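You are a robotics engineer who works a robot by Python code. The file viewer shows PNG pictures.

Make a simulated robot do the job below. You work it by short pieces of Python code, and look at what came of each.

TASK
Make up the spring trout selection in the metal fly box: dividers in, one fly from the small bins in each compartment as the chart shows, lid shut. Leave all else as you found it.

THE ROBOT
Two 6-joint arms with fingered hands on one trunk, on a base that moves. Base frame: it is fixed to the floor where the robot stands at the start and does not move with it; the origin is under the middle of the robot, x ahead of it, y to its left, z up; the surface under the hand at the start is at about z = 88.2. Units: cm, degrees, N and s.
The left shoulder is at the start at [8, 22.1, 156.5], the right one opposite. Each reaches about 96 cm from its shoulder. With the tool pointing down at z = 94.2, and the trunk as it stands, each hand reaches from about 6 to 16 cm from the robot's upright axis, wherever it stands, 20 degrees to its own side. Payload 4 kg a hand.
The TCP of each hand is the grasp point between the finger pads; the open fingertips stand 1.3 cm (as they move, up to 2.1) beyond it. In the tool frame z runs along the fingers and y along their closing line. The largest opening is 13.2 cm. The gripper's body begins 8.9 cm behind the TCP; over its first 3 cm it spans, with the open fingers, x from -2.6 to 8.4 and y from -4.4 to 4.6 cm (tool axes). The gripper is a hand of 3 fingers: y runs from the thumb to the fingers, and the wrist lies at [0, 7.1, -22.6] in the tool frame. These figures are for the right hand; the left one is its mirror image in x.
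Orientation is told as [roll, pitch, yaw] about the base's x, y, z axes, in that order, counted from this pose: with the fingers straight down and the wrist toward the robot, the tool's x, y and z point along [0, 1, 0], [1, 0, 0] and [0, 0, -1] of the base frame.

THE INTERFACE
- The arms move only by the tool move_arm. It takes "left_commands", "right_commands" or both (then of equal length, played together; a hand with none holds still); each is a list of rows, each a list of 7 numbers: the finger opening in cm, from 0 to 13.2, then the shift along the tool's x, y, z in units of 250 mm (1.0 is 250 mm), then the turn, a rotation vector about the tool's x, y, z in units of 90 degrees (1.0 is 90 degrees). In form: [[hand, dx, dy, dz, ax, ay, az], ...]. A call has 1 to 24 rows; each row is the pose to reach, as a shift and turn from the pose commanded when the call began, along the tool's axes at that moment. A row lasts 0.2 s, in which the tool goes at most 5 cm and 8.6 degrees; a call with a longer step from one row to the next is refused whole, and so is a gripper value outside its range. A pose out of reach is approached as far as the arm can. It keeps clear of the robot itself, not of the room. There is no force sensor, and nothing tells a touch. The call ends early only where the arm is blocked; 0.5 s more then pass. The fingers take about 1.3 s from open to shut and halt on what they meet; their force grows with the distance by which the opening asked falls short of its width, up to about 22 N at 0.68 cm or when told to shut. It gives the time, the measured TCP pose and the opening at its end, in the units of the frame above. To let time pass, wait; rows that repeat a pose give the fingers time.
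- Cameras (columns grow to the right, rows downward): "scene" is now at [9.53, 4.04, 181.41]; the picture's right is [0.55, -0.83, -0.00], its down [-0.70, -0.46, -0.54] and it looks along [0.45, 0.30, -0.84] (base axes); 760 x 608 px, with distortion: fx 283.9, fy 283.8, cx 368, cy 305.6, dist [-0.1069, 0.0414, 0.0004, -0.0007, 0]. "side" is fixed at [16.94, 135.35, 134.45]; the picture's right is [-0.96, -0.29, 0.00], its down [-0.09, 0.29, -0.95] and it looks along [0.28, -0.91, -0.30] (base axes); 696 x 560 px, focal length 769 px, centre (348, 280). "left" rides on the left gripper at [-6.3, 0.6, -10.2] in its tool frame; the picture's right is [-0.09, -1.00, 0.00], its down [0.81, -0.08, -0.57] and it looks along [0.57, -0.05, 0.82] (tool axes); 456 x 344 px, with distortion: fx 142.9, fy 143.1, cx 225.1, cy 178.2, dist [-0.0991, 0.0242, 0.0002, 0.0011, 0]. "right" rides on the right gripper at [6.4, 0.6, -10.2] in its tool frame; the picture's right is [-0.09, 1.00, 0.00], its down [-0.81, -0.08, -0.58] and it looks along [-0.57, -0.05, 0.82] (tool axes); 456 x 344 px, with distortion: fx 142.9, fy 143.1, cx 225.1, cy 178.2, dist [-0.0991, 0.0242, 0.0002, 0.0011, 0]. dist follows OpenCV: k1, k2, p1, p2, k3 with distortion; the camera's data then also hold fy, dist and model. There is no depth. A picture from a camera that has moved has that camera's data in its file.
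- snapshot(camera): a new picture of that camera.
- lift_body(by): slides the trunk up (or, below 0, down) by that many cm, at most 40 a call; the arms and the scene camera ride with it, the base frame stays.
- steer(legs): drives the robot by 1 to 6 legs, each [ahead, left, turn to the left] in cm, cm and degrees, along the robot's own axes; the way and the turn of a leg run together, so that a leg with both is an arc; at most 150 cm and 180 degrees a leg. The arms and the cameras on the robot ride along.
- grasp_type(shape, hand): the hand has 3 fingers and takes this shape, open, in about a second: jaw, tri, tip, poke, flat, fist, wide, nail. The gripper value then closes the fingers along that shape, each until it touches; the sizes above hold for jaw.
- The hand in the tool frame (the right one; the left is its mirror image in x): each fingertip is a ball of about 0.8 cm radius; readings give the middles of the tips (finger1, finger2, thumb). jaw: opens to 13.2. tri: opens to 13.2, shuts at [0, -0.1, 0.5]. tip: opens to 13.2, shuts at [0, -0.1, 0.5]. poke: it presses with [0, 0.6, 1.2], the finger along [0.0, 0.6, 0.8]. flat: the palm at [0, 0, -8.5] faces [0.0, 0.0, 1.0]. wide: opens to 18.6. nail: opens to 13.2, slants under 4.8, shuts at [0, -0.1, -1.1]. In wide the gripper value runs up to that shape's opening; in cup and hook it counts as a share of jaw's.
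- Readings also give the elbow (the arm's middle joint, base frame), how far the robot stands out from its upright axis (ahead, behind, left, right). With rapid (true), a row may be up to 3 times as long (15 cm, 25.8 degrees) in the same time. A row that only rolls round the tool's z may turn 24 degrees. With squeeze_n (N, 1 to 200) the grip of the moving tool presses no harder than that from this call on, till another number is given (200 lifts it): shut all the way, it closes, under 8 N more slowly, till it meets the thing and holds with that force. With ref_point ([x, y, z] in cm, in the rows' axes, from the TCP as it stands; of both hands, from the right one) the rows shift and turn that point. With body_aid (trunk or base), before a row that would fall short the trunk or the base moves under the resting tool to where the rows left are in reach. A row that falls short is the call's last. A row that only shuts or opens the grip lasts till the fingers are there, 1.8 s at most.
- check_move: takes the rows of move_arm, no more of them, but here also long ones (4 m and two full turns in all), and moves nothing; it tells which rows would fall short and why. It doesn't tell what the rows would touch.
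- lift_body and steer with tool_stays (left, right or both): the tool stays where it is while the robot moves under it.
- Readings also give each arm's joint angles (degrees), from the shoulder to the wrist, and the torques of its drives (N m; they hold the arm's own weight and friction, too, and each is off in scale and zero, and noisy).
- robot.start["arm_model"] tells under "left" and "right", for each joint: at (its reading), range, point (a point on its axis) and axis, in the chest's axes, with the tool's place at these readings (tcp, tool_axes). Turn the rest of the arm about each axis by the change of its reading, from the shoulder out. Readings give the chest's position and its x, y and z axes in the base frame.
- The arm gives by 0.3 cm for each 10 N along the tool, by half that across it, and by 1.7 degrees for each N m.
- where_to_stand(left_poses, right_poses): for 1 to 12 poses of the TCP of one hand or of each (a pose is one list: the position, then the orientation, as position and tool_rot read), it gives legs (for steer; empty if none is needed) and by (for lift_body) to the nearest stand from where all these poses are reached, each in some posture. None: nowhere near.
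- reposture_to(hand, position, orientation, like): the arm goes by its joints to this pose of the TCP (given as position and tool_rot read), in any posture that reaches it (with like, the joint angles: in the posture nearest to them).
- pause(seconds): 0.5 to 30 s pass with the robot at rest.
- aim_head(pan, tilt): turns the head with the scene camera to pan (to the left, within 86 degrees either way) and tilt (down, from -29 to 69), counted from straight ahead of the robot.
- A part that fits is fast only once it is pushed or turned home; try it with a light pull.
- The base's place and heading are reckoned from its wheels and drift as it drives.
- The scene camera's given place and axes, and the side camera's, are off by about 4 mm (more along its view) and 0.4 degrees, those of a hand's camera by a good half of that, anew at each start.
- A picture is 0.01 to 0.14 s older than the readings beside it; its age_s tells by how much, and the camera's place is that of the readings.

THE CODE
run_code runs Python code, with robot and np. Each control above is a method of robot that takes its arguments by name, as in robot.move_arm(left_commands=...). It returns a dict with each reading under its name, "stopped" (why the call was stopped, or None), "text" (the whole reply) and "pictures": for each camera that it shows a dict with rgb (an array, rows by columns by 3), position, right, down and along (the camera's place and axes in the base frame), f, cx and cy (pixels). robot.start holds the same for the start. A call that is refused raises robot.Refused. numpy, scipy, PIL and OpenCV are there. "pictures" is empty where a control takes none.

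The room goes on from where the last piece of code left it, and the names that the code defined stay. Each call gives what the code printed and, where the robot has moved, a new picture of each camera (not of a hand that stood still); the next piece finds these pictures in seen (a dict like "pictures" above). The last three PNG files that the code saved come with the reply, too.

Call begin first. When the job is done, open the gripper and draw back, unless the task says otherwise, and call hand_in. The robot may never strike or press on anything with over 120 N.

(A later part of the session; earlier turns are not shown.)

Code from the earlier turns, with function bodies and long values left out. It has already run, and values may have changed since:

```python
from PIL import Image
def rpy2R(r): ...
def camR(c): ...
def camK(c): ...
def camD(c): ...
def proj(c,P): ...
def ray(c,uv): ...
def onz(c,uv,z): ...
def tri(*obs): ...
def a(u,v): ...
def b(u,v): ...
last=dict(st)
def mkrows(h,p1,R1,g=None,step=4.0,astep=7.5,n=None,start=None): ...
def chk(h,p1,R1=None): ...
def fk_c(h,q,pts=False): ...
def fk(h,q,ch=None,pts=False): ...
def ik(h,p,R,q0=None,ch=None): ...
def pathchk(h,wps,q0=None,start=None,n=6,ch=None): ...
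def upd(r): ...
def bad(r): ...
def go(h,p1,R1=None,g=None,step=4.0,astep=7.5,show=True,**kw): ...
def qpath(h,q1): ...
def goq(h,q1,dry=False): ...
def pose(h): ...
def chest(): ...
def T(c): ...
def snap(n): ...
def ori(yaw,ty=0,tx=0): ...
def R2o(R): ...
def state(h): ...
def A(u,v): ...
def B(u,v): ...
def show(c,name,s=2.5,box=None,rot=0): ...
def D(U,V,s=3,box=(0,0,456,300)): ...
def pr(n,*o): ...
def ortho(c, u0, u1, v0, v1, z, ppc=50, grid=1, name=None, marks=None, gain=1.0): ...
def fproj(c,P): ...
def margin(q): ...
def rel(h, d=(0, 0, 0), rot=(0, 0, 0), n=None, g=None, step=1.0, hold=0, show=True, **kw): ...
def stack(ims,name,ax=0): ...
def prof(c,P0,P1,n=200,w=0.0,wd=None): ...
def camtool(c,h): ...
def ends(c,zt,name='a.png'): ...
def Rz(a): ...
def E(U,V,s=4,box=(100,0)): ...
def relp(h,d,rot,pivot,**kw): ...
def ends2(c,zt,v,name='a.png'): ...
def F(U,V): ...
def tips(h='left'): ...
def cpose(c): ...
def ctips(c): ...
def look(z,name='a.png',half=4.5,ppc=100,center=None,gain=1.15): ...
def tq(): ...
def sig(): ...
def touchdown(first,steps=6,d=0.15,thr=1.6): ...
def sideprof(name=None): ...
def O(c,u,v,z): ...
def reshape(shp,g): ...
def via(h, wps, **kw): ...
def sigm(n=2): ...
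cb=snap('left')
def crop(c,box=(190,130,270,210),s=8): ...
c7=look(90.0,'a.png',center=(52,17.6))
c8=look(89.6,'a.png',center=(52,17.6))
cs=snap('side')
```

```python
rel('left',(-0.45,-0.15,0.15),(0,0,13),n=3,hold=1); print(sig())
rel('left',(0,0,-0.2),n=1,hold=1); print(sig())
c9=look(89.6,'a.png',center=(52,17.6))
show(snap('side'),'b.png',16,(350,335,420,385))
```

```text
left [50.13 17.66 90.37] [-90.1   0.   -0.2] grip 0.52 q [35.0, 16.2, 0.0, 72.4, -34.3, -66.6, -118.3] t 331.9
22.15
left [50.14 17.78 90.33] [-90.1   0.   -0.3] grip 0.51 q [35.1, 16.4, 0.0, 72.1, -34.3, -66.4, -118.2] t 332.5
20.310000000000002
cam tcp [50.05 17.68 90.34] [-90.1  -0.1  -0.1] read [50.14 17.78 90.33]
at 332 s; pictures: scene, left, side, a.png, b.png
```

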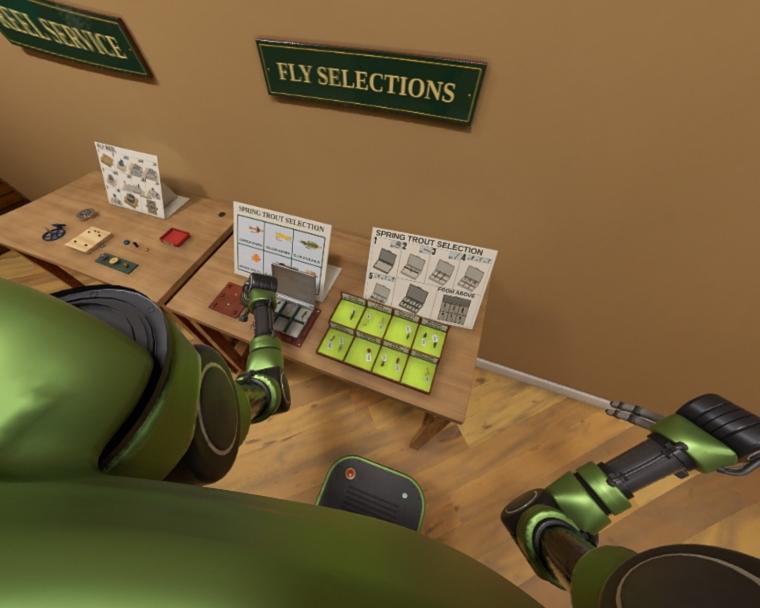

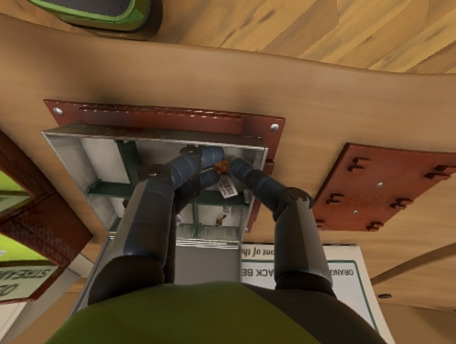

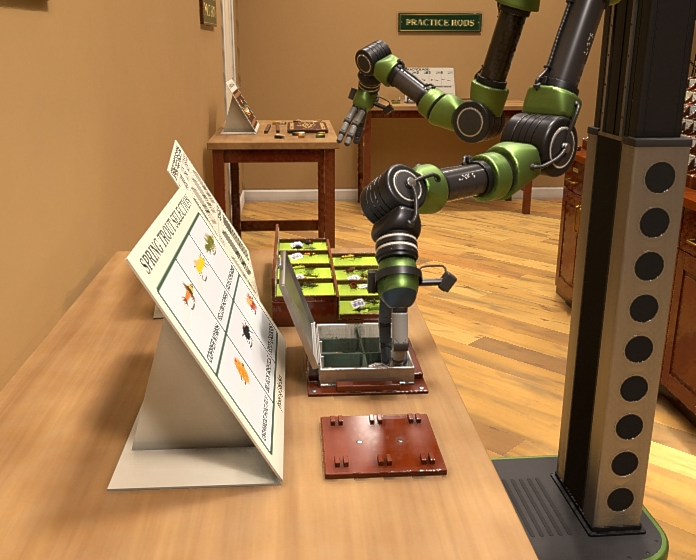

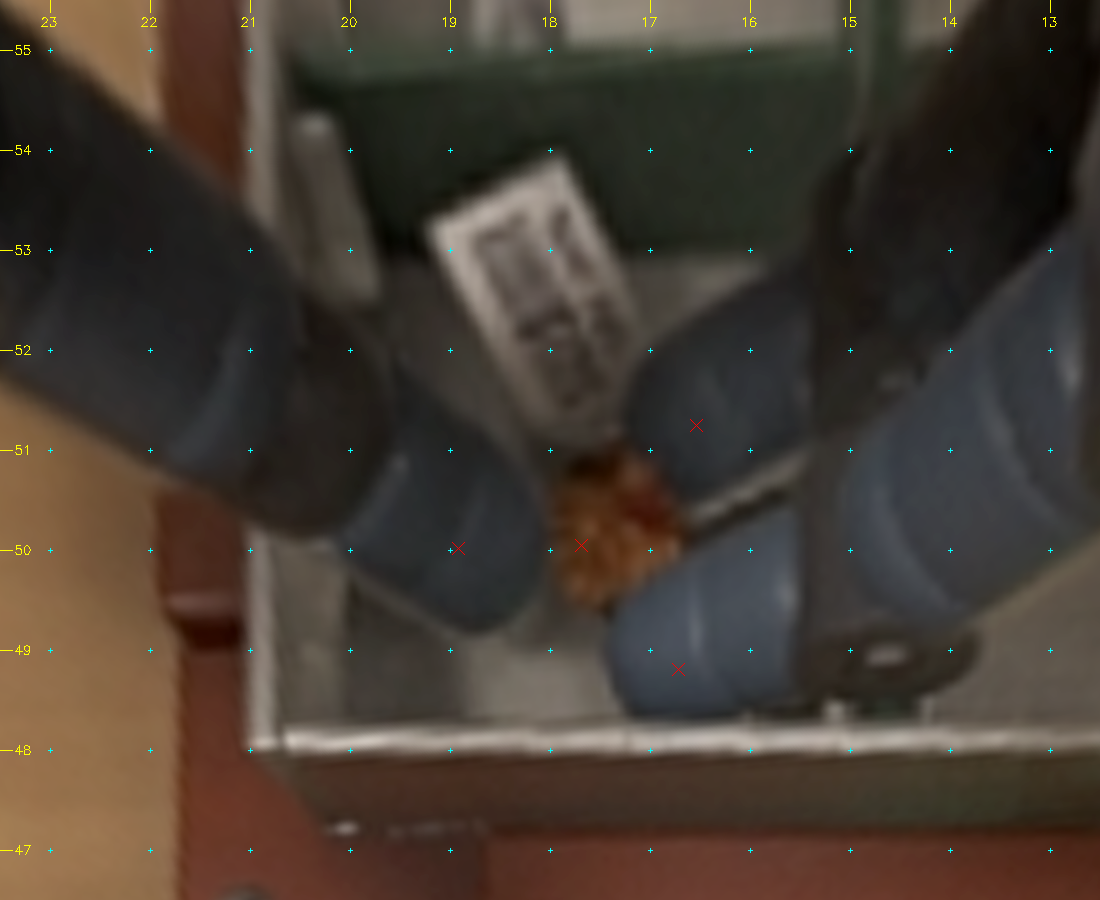

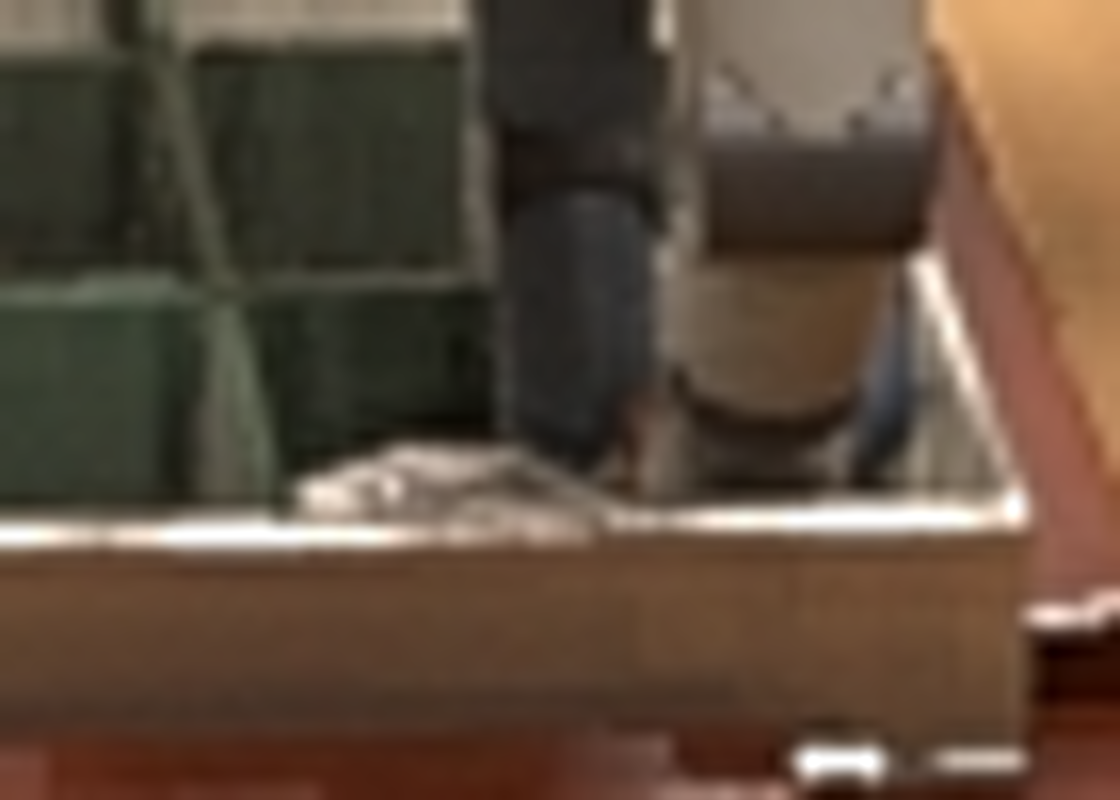

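```python
rel('left',g=1.3,n=1,hold=3)
ca=snap('left')
rel('left',(0.1,0,3.5),step=0.8,hold=1)
rel('left',g=4,n=1,hold=1)
cb=look(88.2,'a.png',center=(52,17.6))
Image.fromarray(np.hstack([crop(c,(180,120,280,220),s=6) for c in (ca,cb)])).save('b.png')
```

```text
left [50.21 17.73 90.33] [-90.1   0.   -0.3] grip 1.24 q [35.1, 16.5, 0.0, 72.1, -34.2, -66.5, -118.3] t 334.5
left [50.3  17.68 93.6 ] [-90.1   0.   -0.2] grip 1.39 q [35.0, 15.9, 0.0, 78.4, -33.1, -71.3, -121.6] t 336.1
left [50.32 17.64 93.57] [-90.1   0.1  -0.2] grip 4.0 q [34.9, 15.9, 0.0, 78.4, -33.1, -71.3, -121.5] t 337.1
cam tcp [50.2  17.55 93.65] [-90.1  -0.1   0. ] read [50.32 17.64 93.57]
at 337 s; pictures: scene, left, side, a.png, b.png
```

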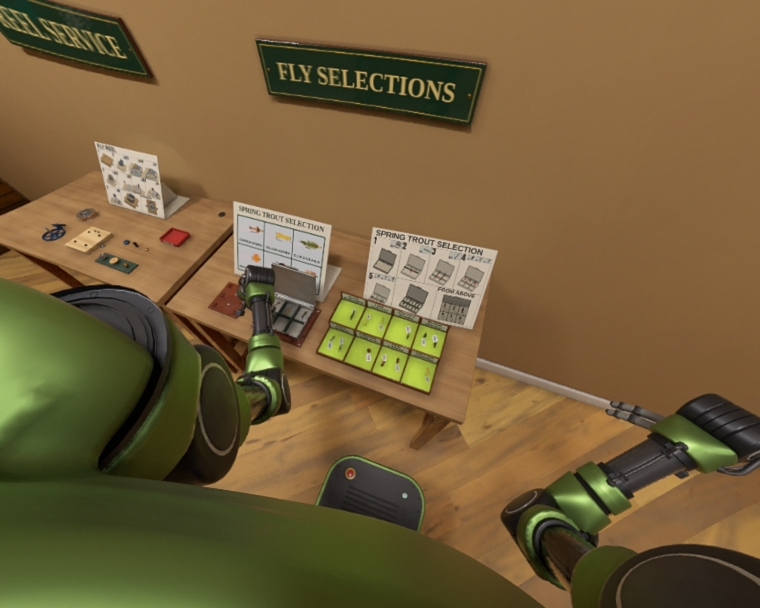

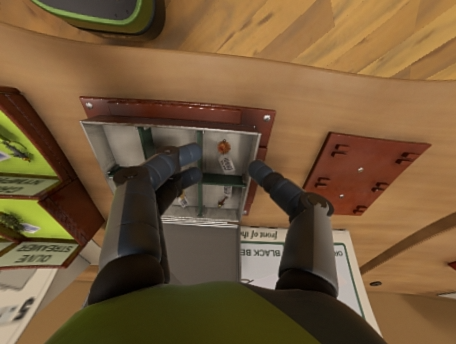

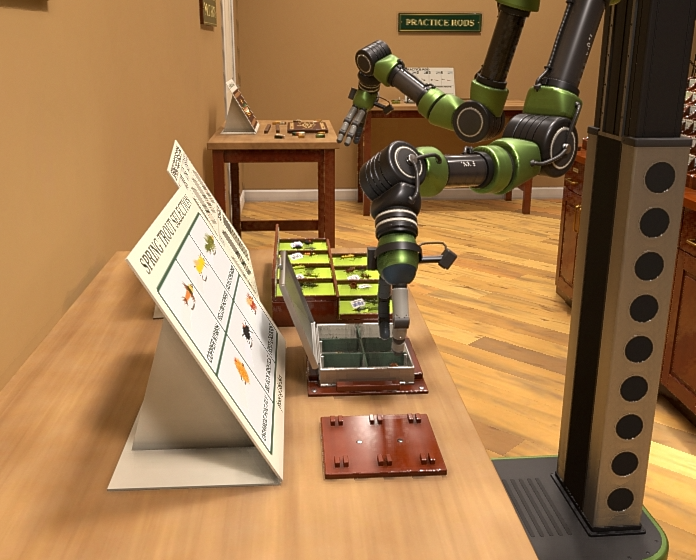

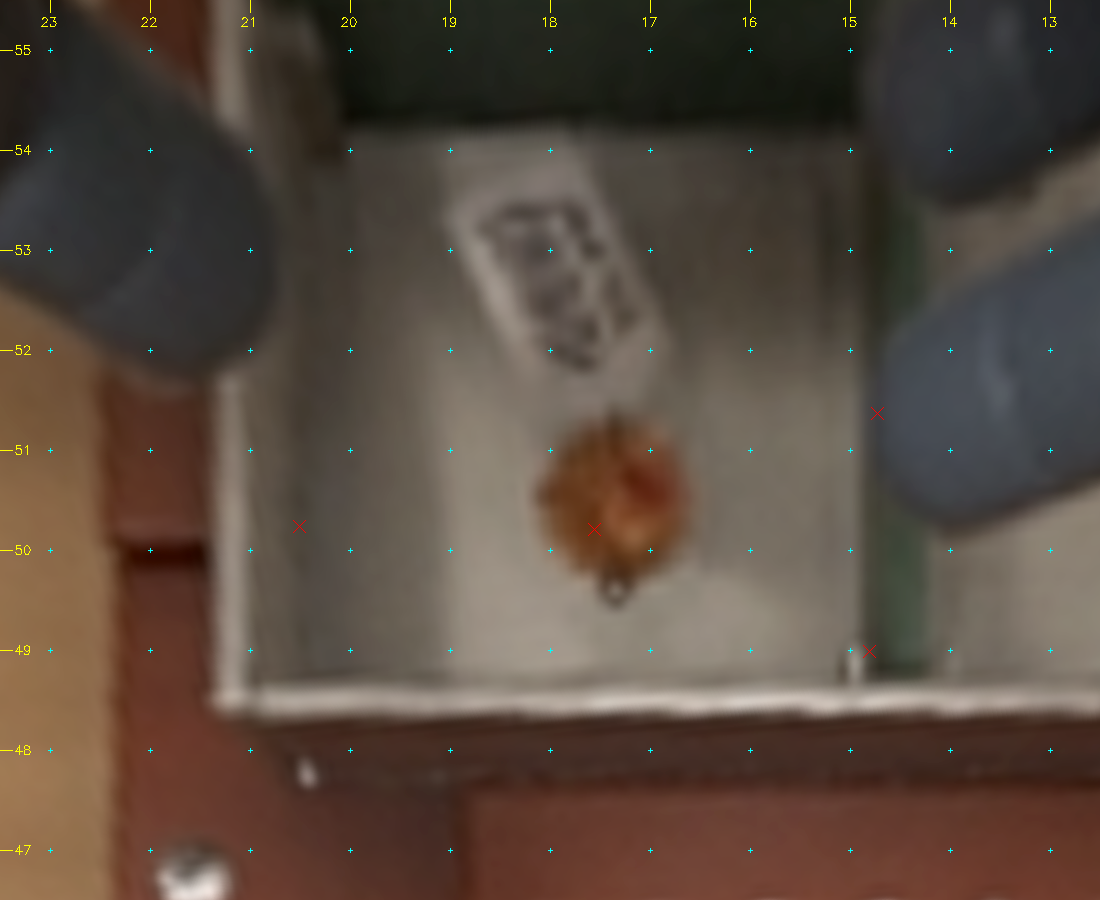

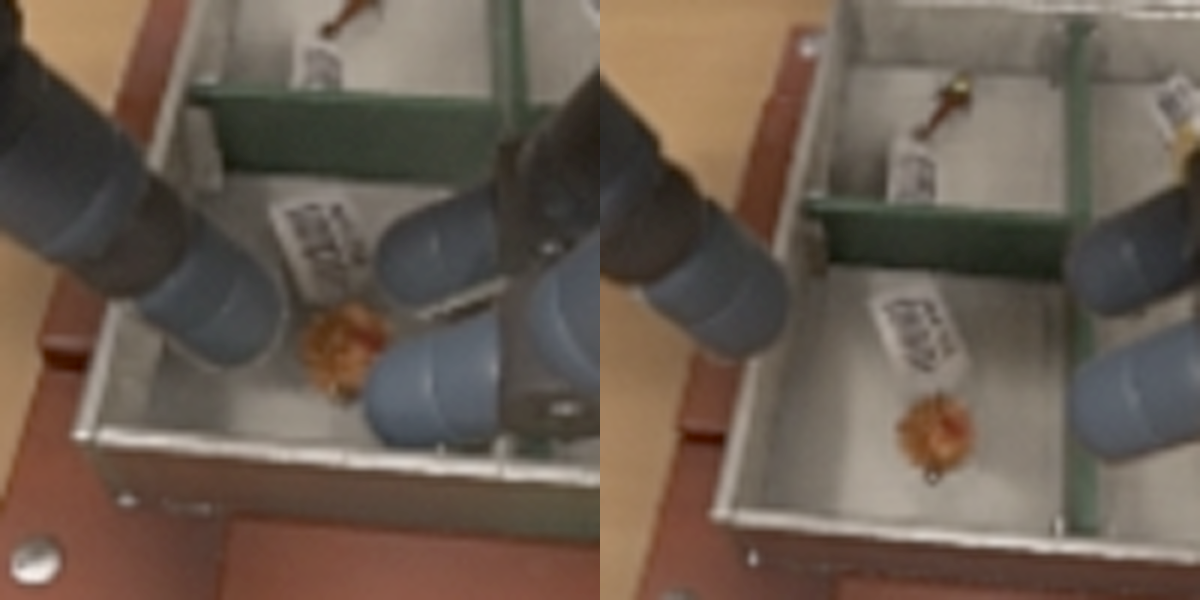

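```python
wp=[((51,14,100),ori(-90)),((56,-15,102),ori(-92,-3)),((62.5,-38.5,102),ori(-95,-3)),((63,-38.5,98),ori(-95)),((63.4,-38.5,93.1),ori(-95))]
pathchk('left',wp)
```

```text
[ 51.  14. 100.] [-90.   0.  -0.] err 0.0 q [  31.   15.    0.   90.  -34.  -83. -124.] j5 range -83.0 -73.0
[ 56. -15. 102.] [-92.  -3.  -0.] err 0.0 q [  -6.   11.    0.   99.  -42. -105.  -99.] j5 range -105.0 -87.0
[ 62.5 -38.5 102. ] [-95.  -3.  -0.] err 0.0 q [ -30.   32.    0.   68.  -40. -110.  -76.] j5 range -111.0 -107.0
[ 63.  -38.5  98. ] [-95.   0.  -0.] err 0.0 q [ -29.   35.    0.   56.  -38. -105.  -72.] j5 range -110.0 -105.0
[ 63.4 -38.5  93.1] [-95.   0.  -0.] err 0.0 q [-29.  38.   0.  42. -37. -97. -66.] j5 range -104.0 -97.0
at 337 s; pictures: none, as the robot has not moved
```

```python
via('left',[(wp[0][0],wp[0][1],3),(wp[1][0],wp[1][1],8),(wp[2][0],wp[2][1],7),(wp[3][0],wp[3][1],3)])
c1=look(92.2,'a.png',half=5.5,ppc=80,center=(63.3,-40))
show(c1,'b.png',2.5,rot=2)
```

```text
left [ 63.1  -38.51  97.91] [-94.8   0.1   0.3] grip 4.01 q [-29.3, 34.0, 0.0, 57.4, -38.0, -106.1, -72.4] t 342.3
cam tcp [ 62.97 -38.5   97.88] [-94.8  -0.    0.3] read [ 63.1  -38.51  97.91]
at 342 s; pictures: scene, left, side, a.png, b.png
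```

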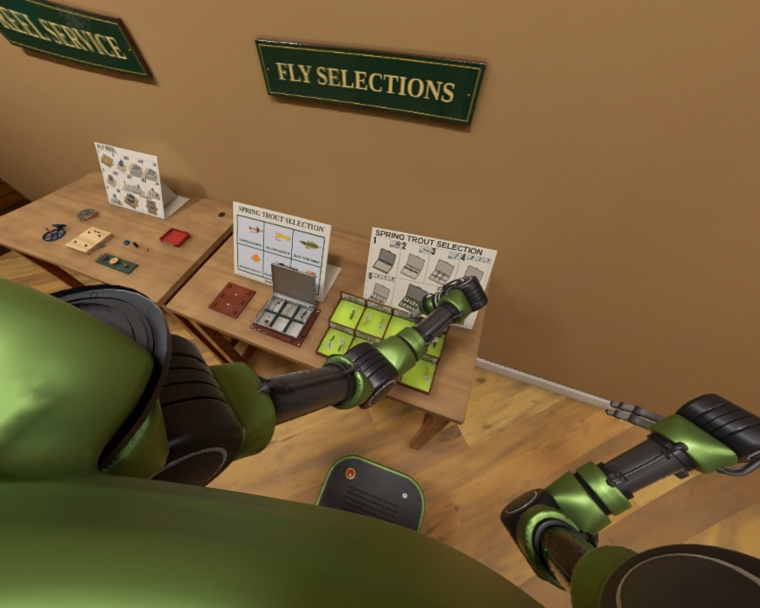

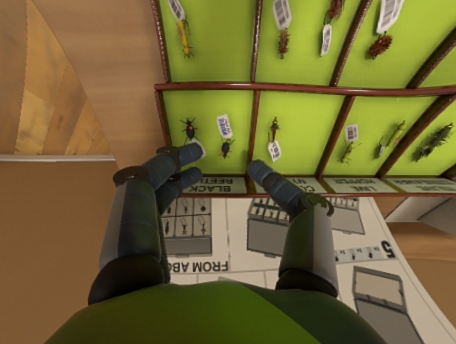

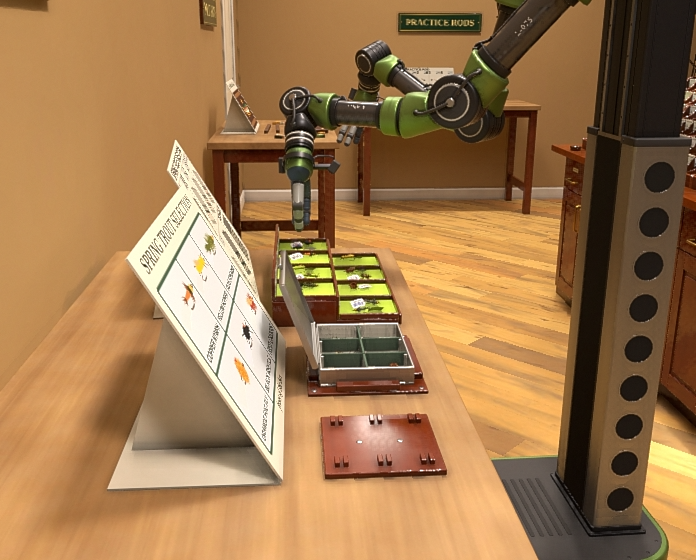

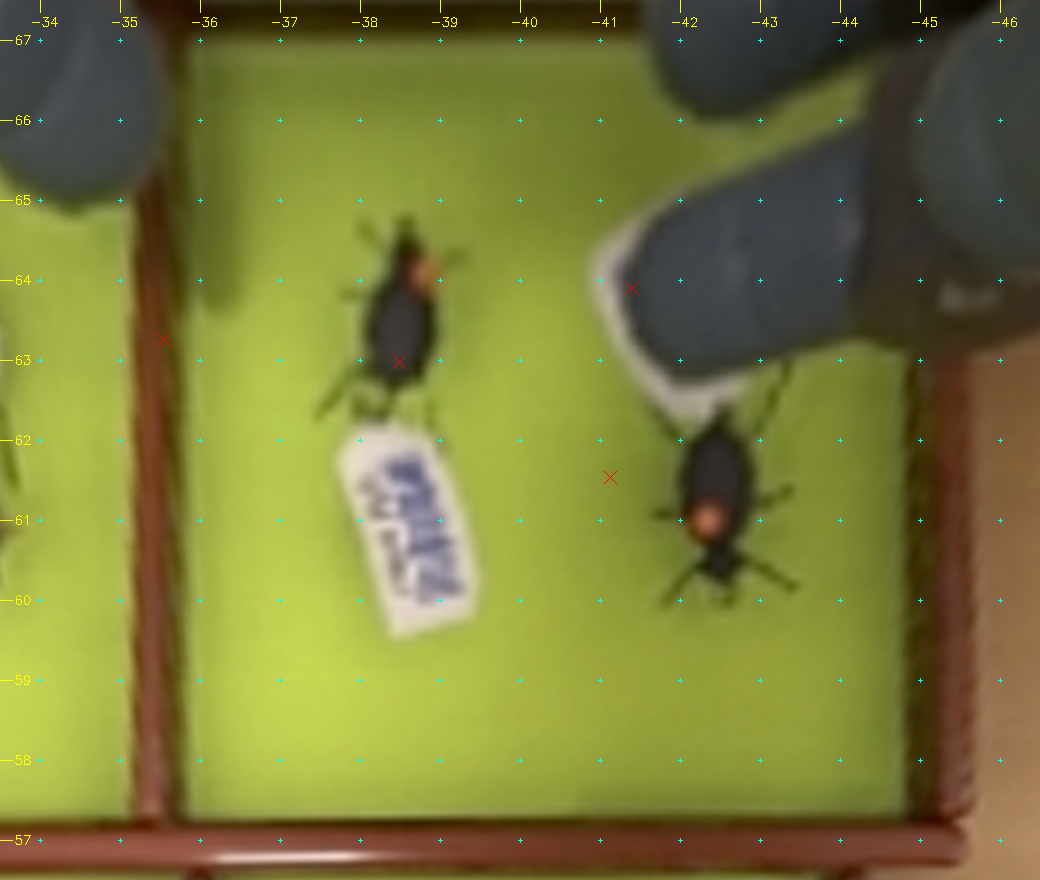

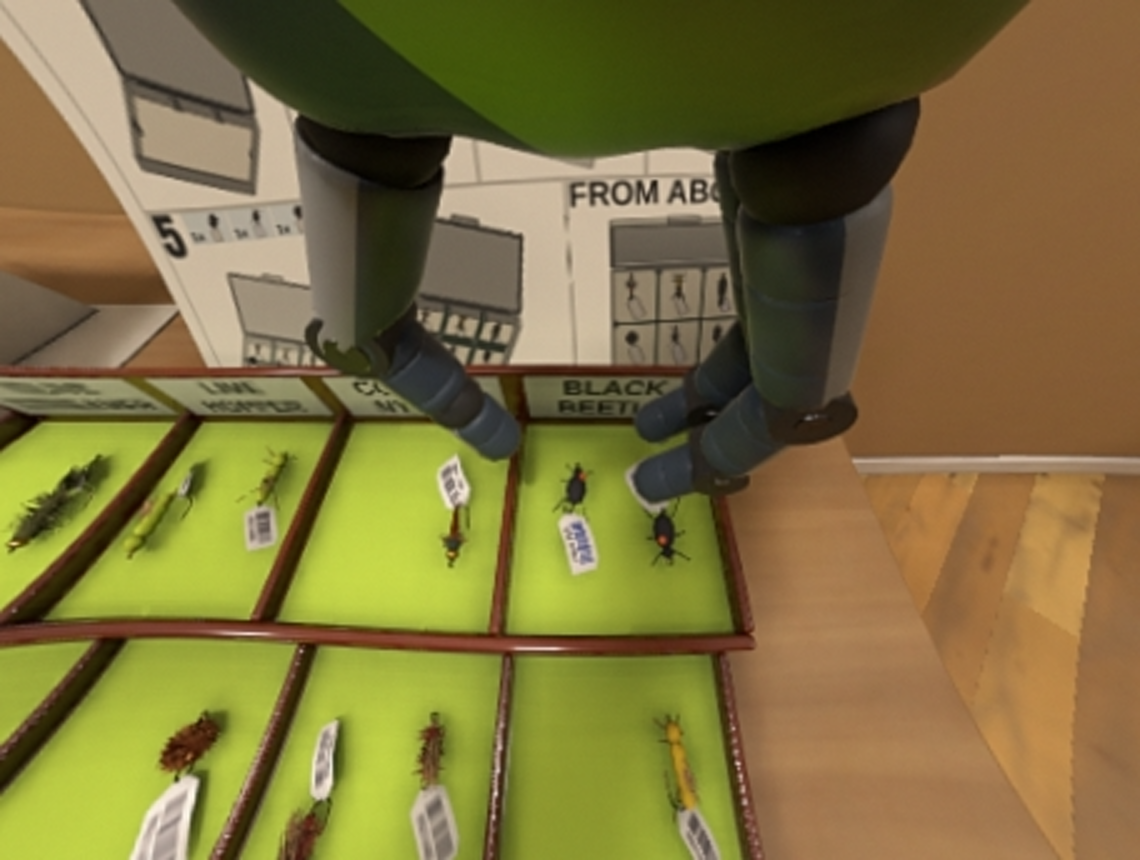

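```python
go('left',(63.65,-38.42,94.6),ori(-95),g=1.7,step=1.0)
c2=look(92.2,'a.png',center=(64,-39))
print(ctips(c2))
pr('body',(c1,O(c1,63.4,-38.5,92.2)),(c2,O(c2,63.4,-38.5,92.2)))
```

```text
left [ 63.64 -38.28  94.63] [-94.7  -0.1  -0.2] grip 1.99 q [-28.8, 35.8, 0.0, 49.1, -36.8, -100.3, -68.5] t 343.7
cam tcp [ 63.51 -38.37  94.89] [-94.8  -0.1   0. ] read [ 63.64 -38.28  94.63]
[[ 62.28 -39.86  94.38]
 [ 64.65 -40.12  94.37]
 [ 63.65 -36.54  94.65]]
body [ 63.4 -38.5  92.2] [0.0, 0.0]
at 344 s; pictures: scene, left, side, a.png
```

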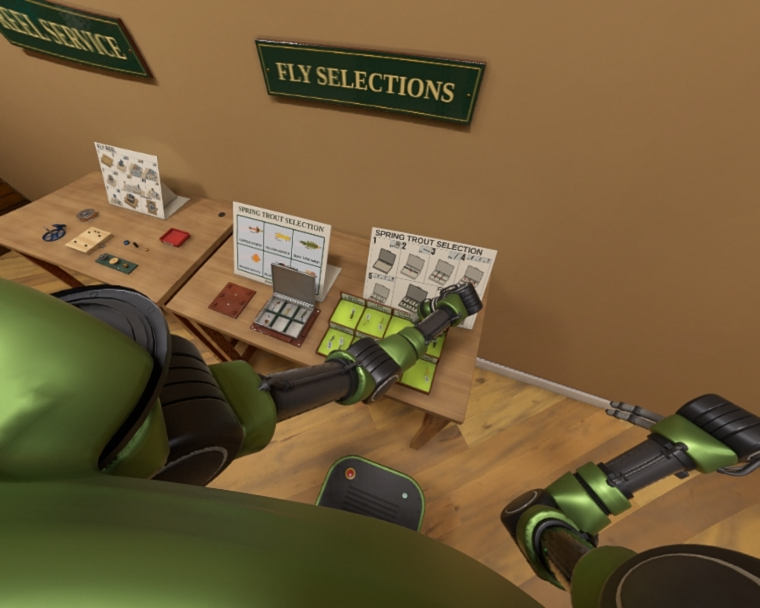

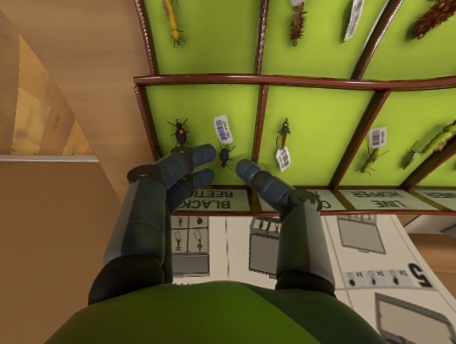

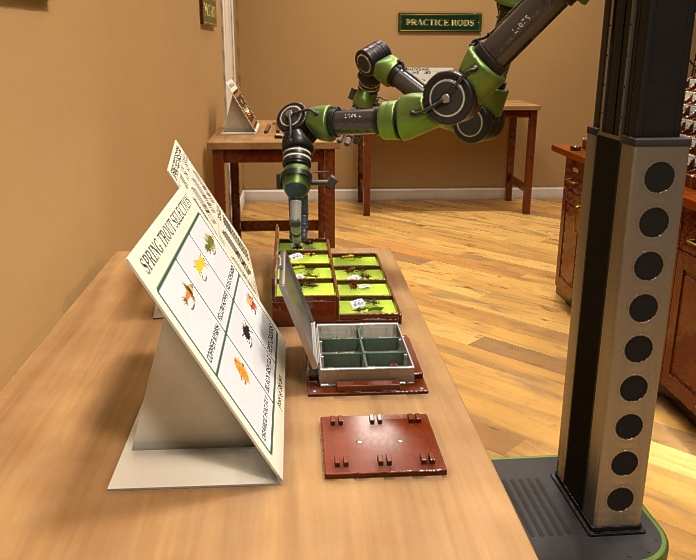

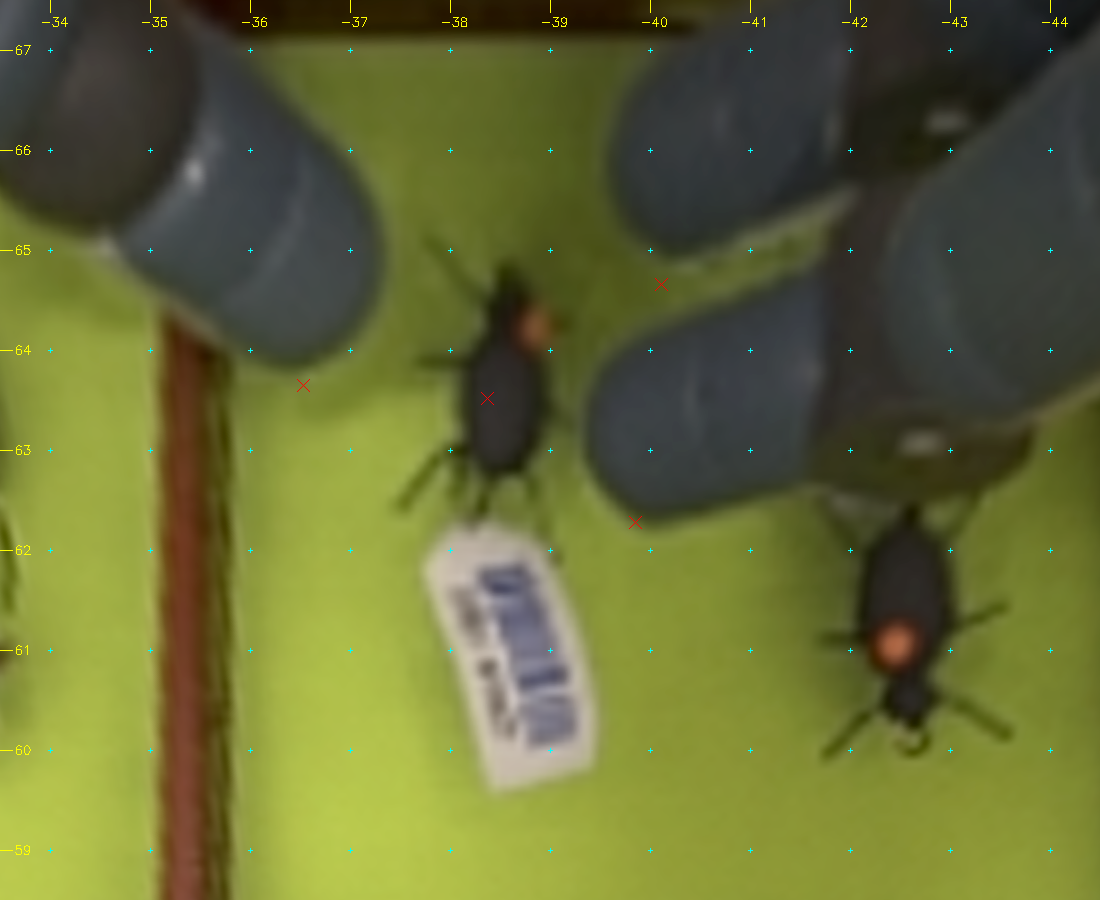

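```python
rel('left',(0.05,-0.1,-0.6),g=1.6,n=2,hold=2)
print(touchdown(0.5,steps=5,thr=2.2))
c3=look(92.3,'a.png',center=(64,-39))
print(ctips(c3))
```

```text
left [ 63.67 -38.65  94.07] [-94.7  -0.2  -0.2] grip 1.68 q [-29.0, 36.5, 0.0, 46.7, -36.7, -99.1, -67.4] t 344.8
base 26.76 [ 63.64 -38.55  93.62]
-0.14 [ 63.69 -38.46  93.52]
-0.58 [ 63.64 -38.65  93.37]
-1.12 [ 63.59 -38.53  93.21]
-3.12 [ 63.57 -38.49  93.2 ]
True
cam tcp [ 63.52 -38.38  93.19] [-94.7  -0.1   0.1] read [ 63.57 -38.49  93.2 ]
[[ 62.29 -39.86  92.67]
 [ 64.67 -40.12  92.67]
 [ 63.64 -36.64  92.8 ]]
at 348 s; pictures: scene, left, side, a.png
```

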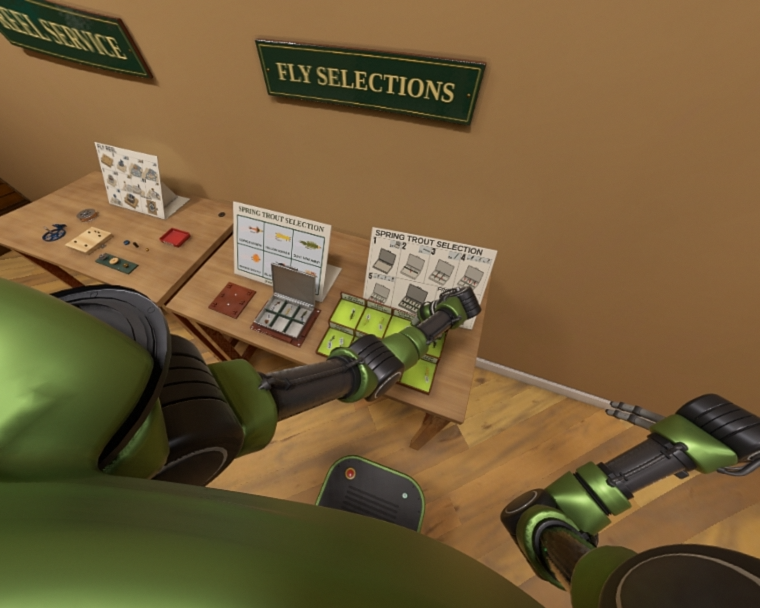

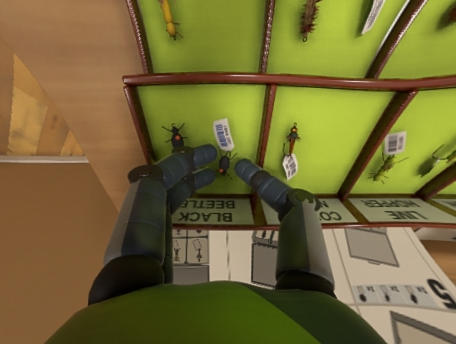

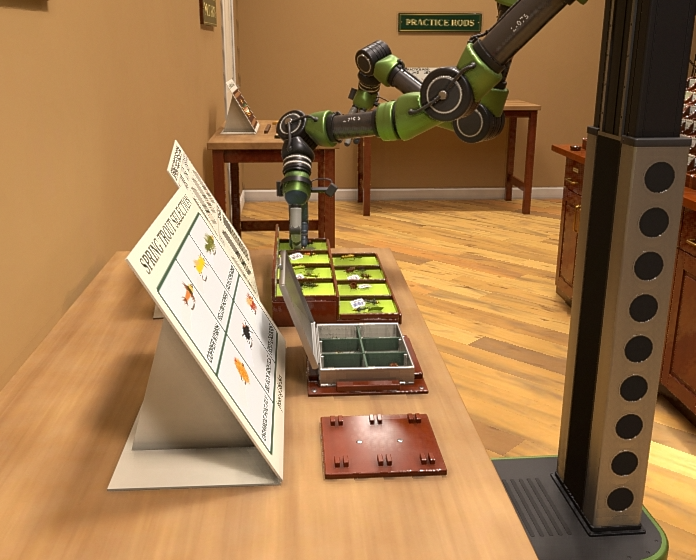

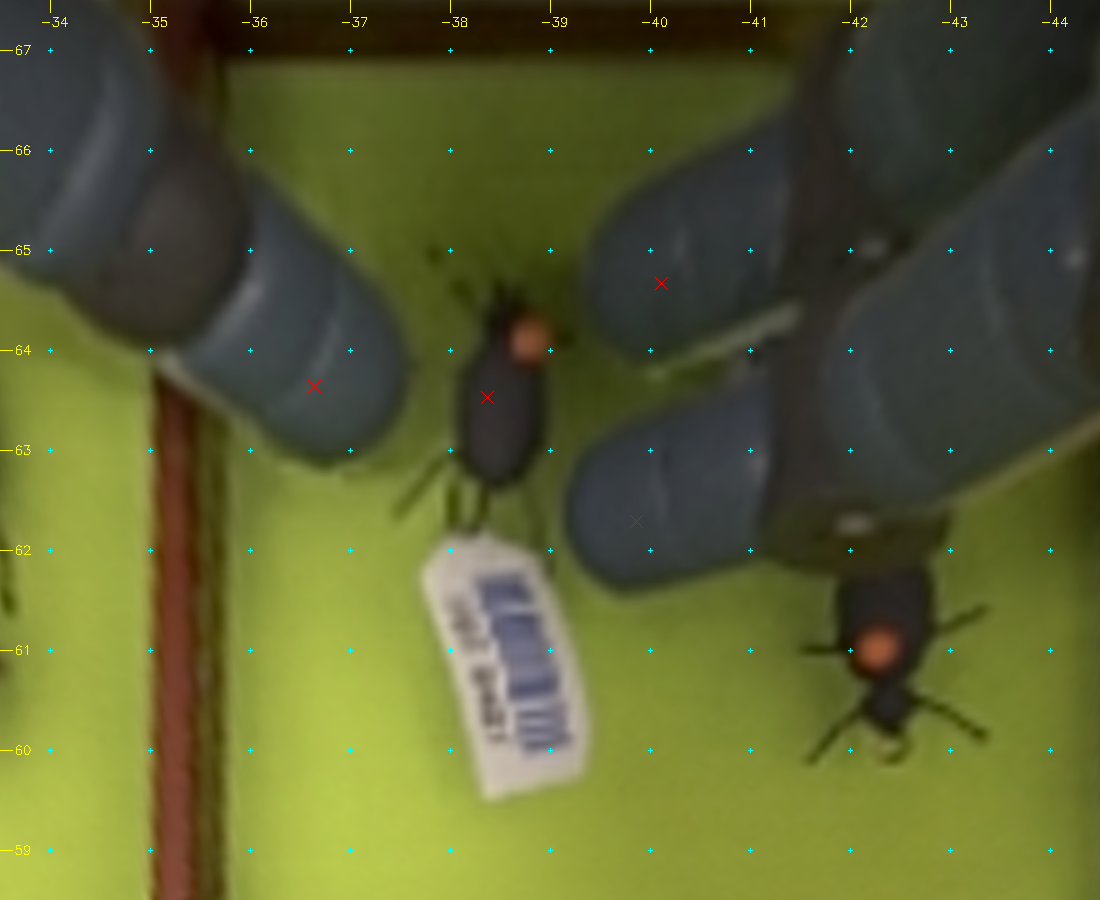

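```python
rel('left',(-0.08,0,0.08),n=1,hold=0,show=False)
rel('left',g=0,n=1,hold=4,squeeze_n=3)
print(np.array(last['left_fingertips']))
c5=look(92.3,'a.png',center=(64,-39))
rel('left',(0,0,1.2),step=0.4,hold=1)
c6=snap('left')
upd(robot.pause(seconds=1.5)); print(last['left_grip_width'])
c7=snap('left')
Image.fromarray(np.hstack([crop(c,(185,110,265,200),s=5) for c in (c3,c5,c6,c7)])).save('b.png')
```

```text
left [ 63.64 -38.57  93.18] [-94.8  -0.2  -0.1] grip 0.77 q [-29.1, 36.9, 0.0, 44.4, -36.5, -97.6, -66.2] t 350.0
[[-1.13  1.17  0.51]
 [ 1.2   1.32  0.48]
 [-0.07 -1.25  0.29]]
cam tcp [ 63.42 -38.5   93.26] [-94.8  -0.2   0. ] read [ 63.64 -38.57  93.18]
left [ 63.64 -38.55  94.46] [-94.8  -0.2  -0.1] grip 0.01 q [-29.0, 36.0, 0.0, 48.1, -36.7, -99.8, -67.9] t 351.6
0.01
at 353 s; pictures: scene, left, side, a.png, b.png
```

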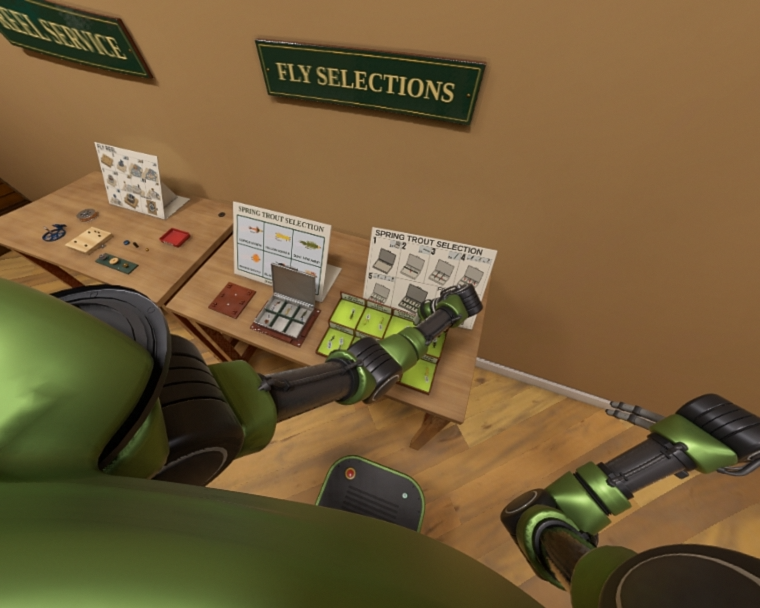

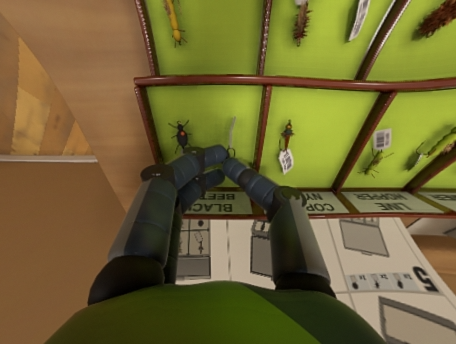

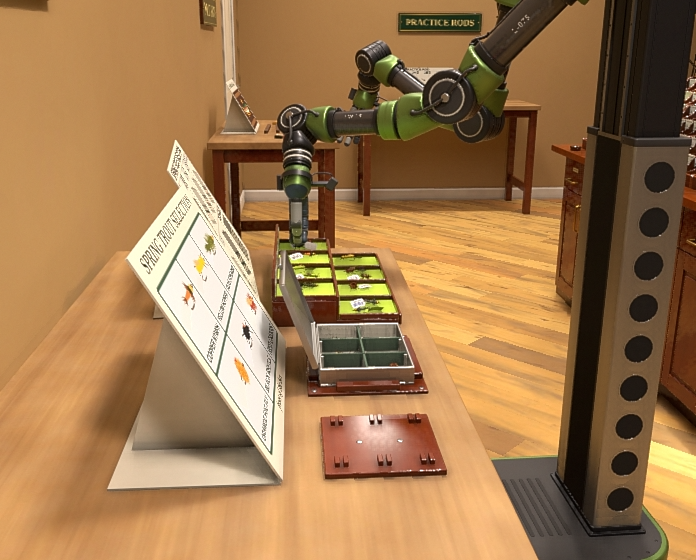

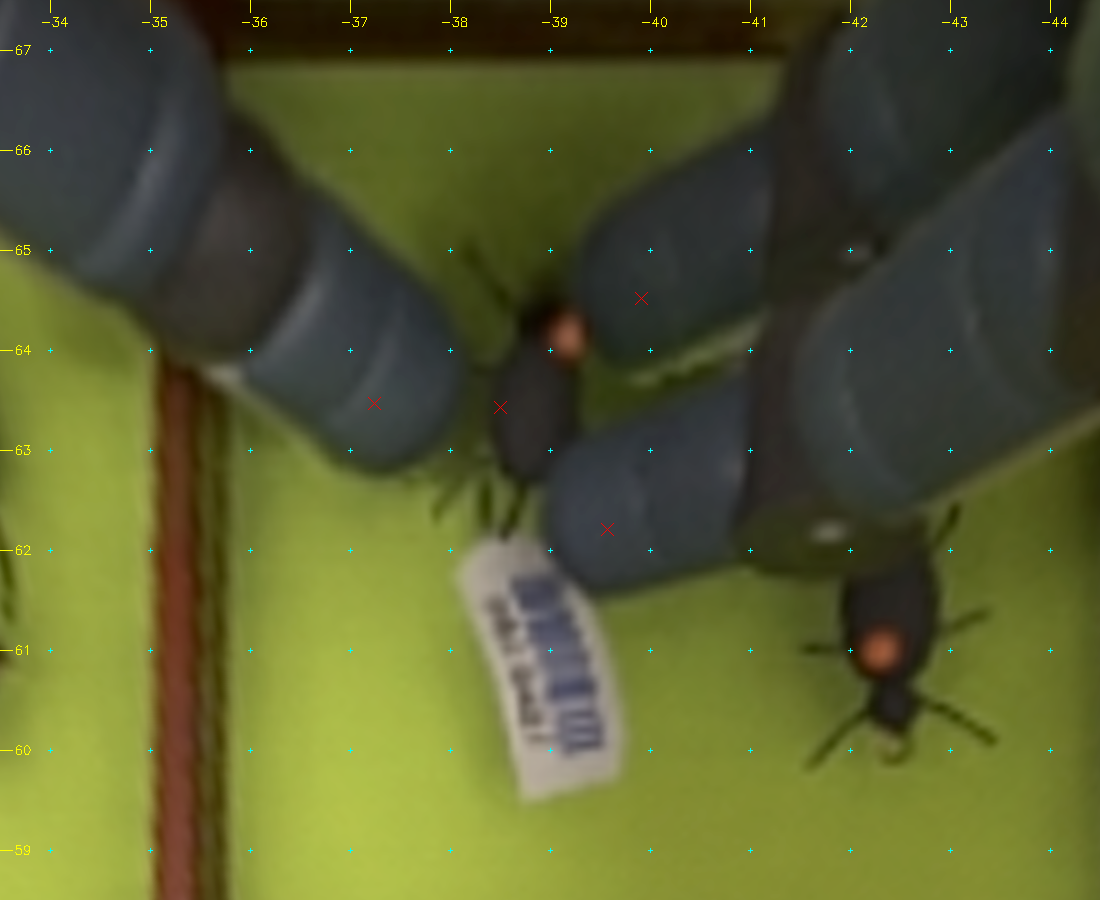

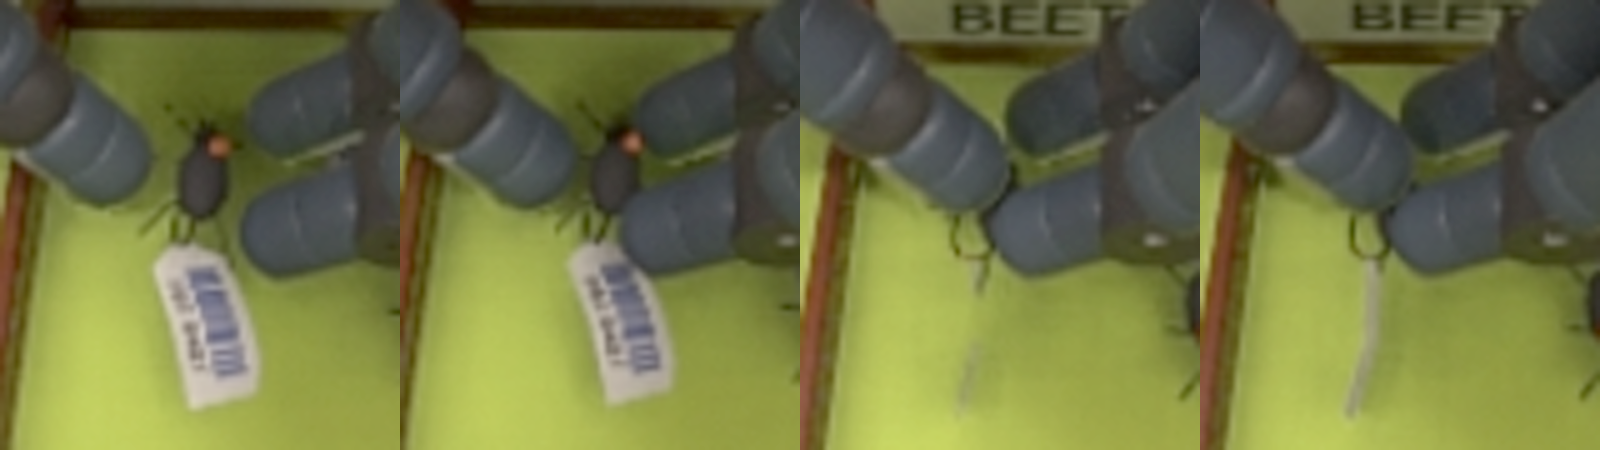

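```python
rel('left',g=2.2,n=1,hold=2)
c1=look(92.1,'a.png',center=(64,-39))
rel('left',(-2.5,0,1.0),step=1,hold=1)
c2=look(92.1,'b.png',center=(64,-39))
show(snap('side'),'c.png',14,(270,220,340,270))
```

```text
left [ 63.55 -38.49  94.41] [-94.8  -0.2  -0.1] grip 2.19 q [-29.0, 36.0, 0.0, 48.0, -36.7, -99.7, -67.9] t 354.7
cam tcp [ 63.41 -38.48  94.32] [-94.9  -0.   -0.1] read [ 63.55 -38.49  94.41]
left [ 61.06 -38.38  95.31] [-94.8  -0.2  -0.1] grip 2.19 q [-30.2, 30.5, 0.0, 59.1, -37.2, -104.8, -70.3] t 355.8
cam tcp [ 60.96 -38.54  95.41] [-94.9  -0.2   0. ] read [ 61.06 -38.38  95.31]
at 356 s; pictures: scene, left, side, a.png, b.png, c.png
```

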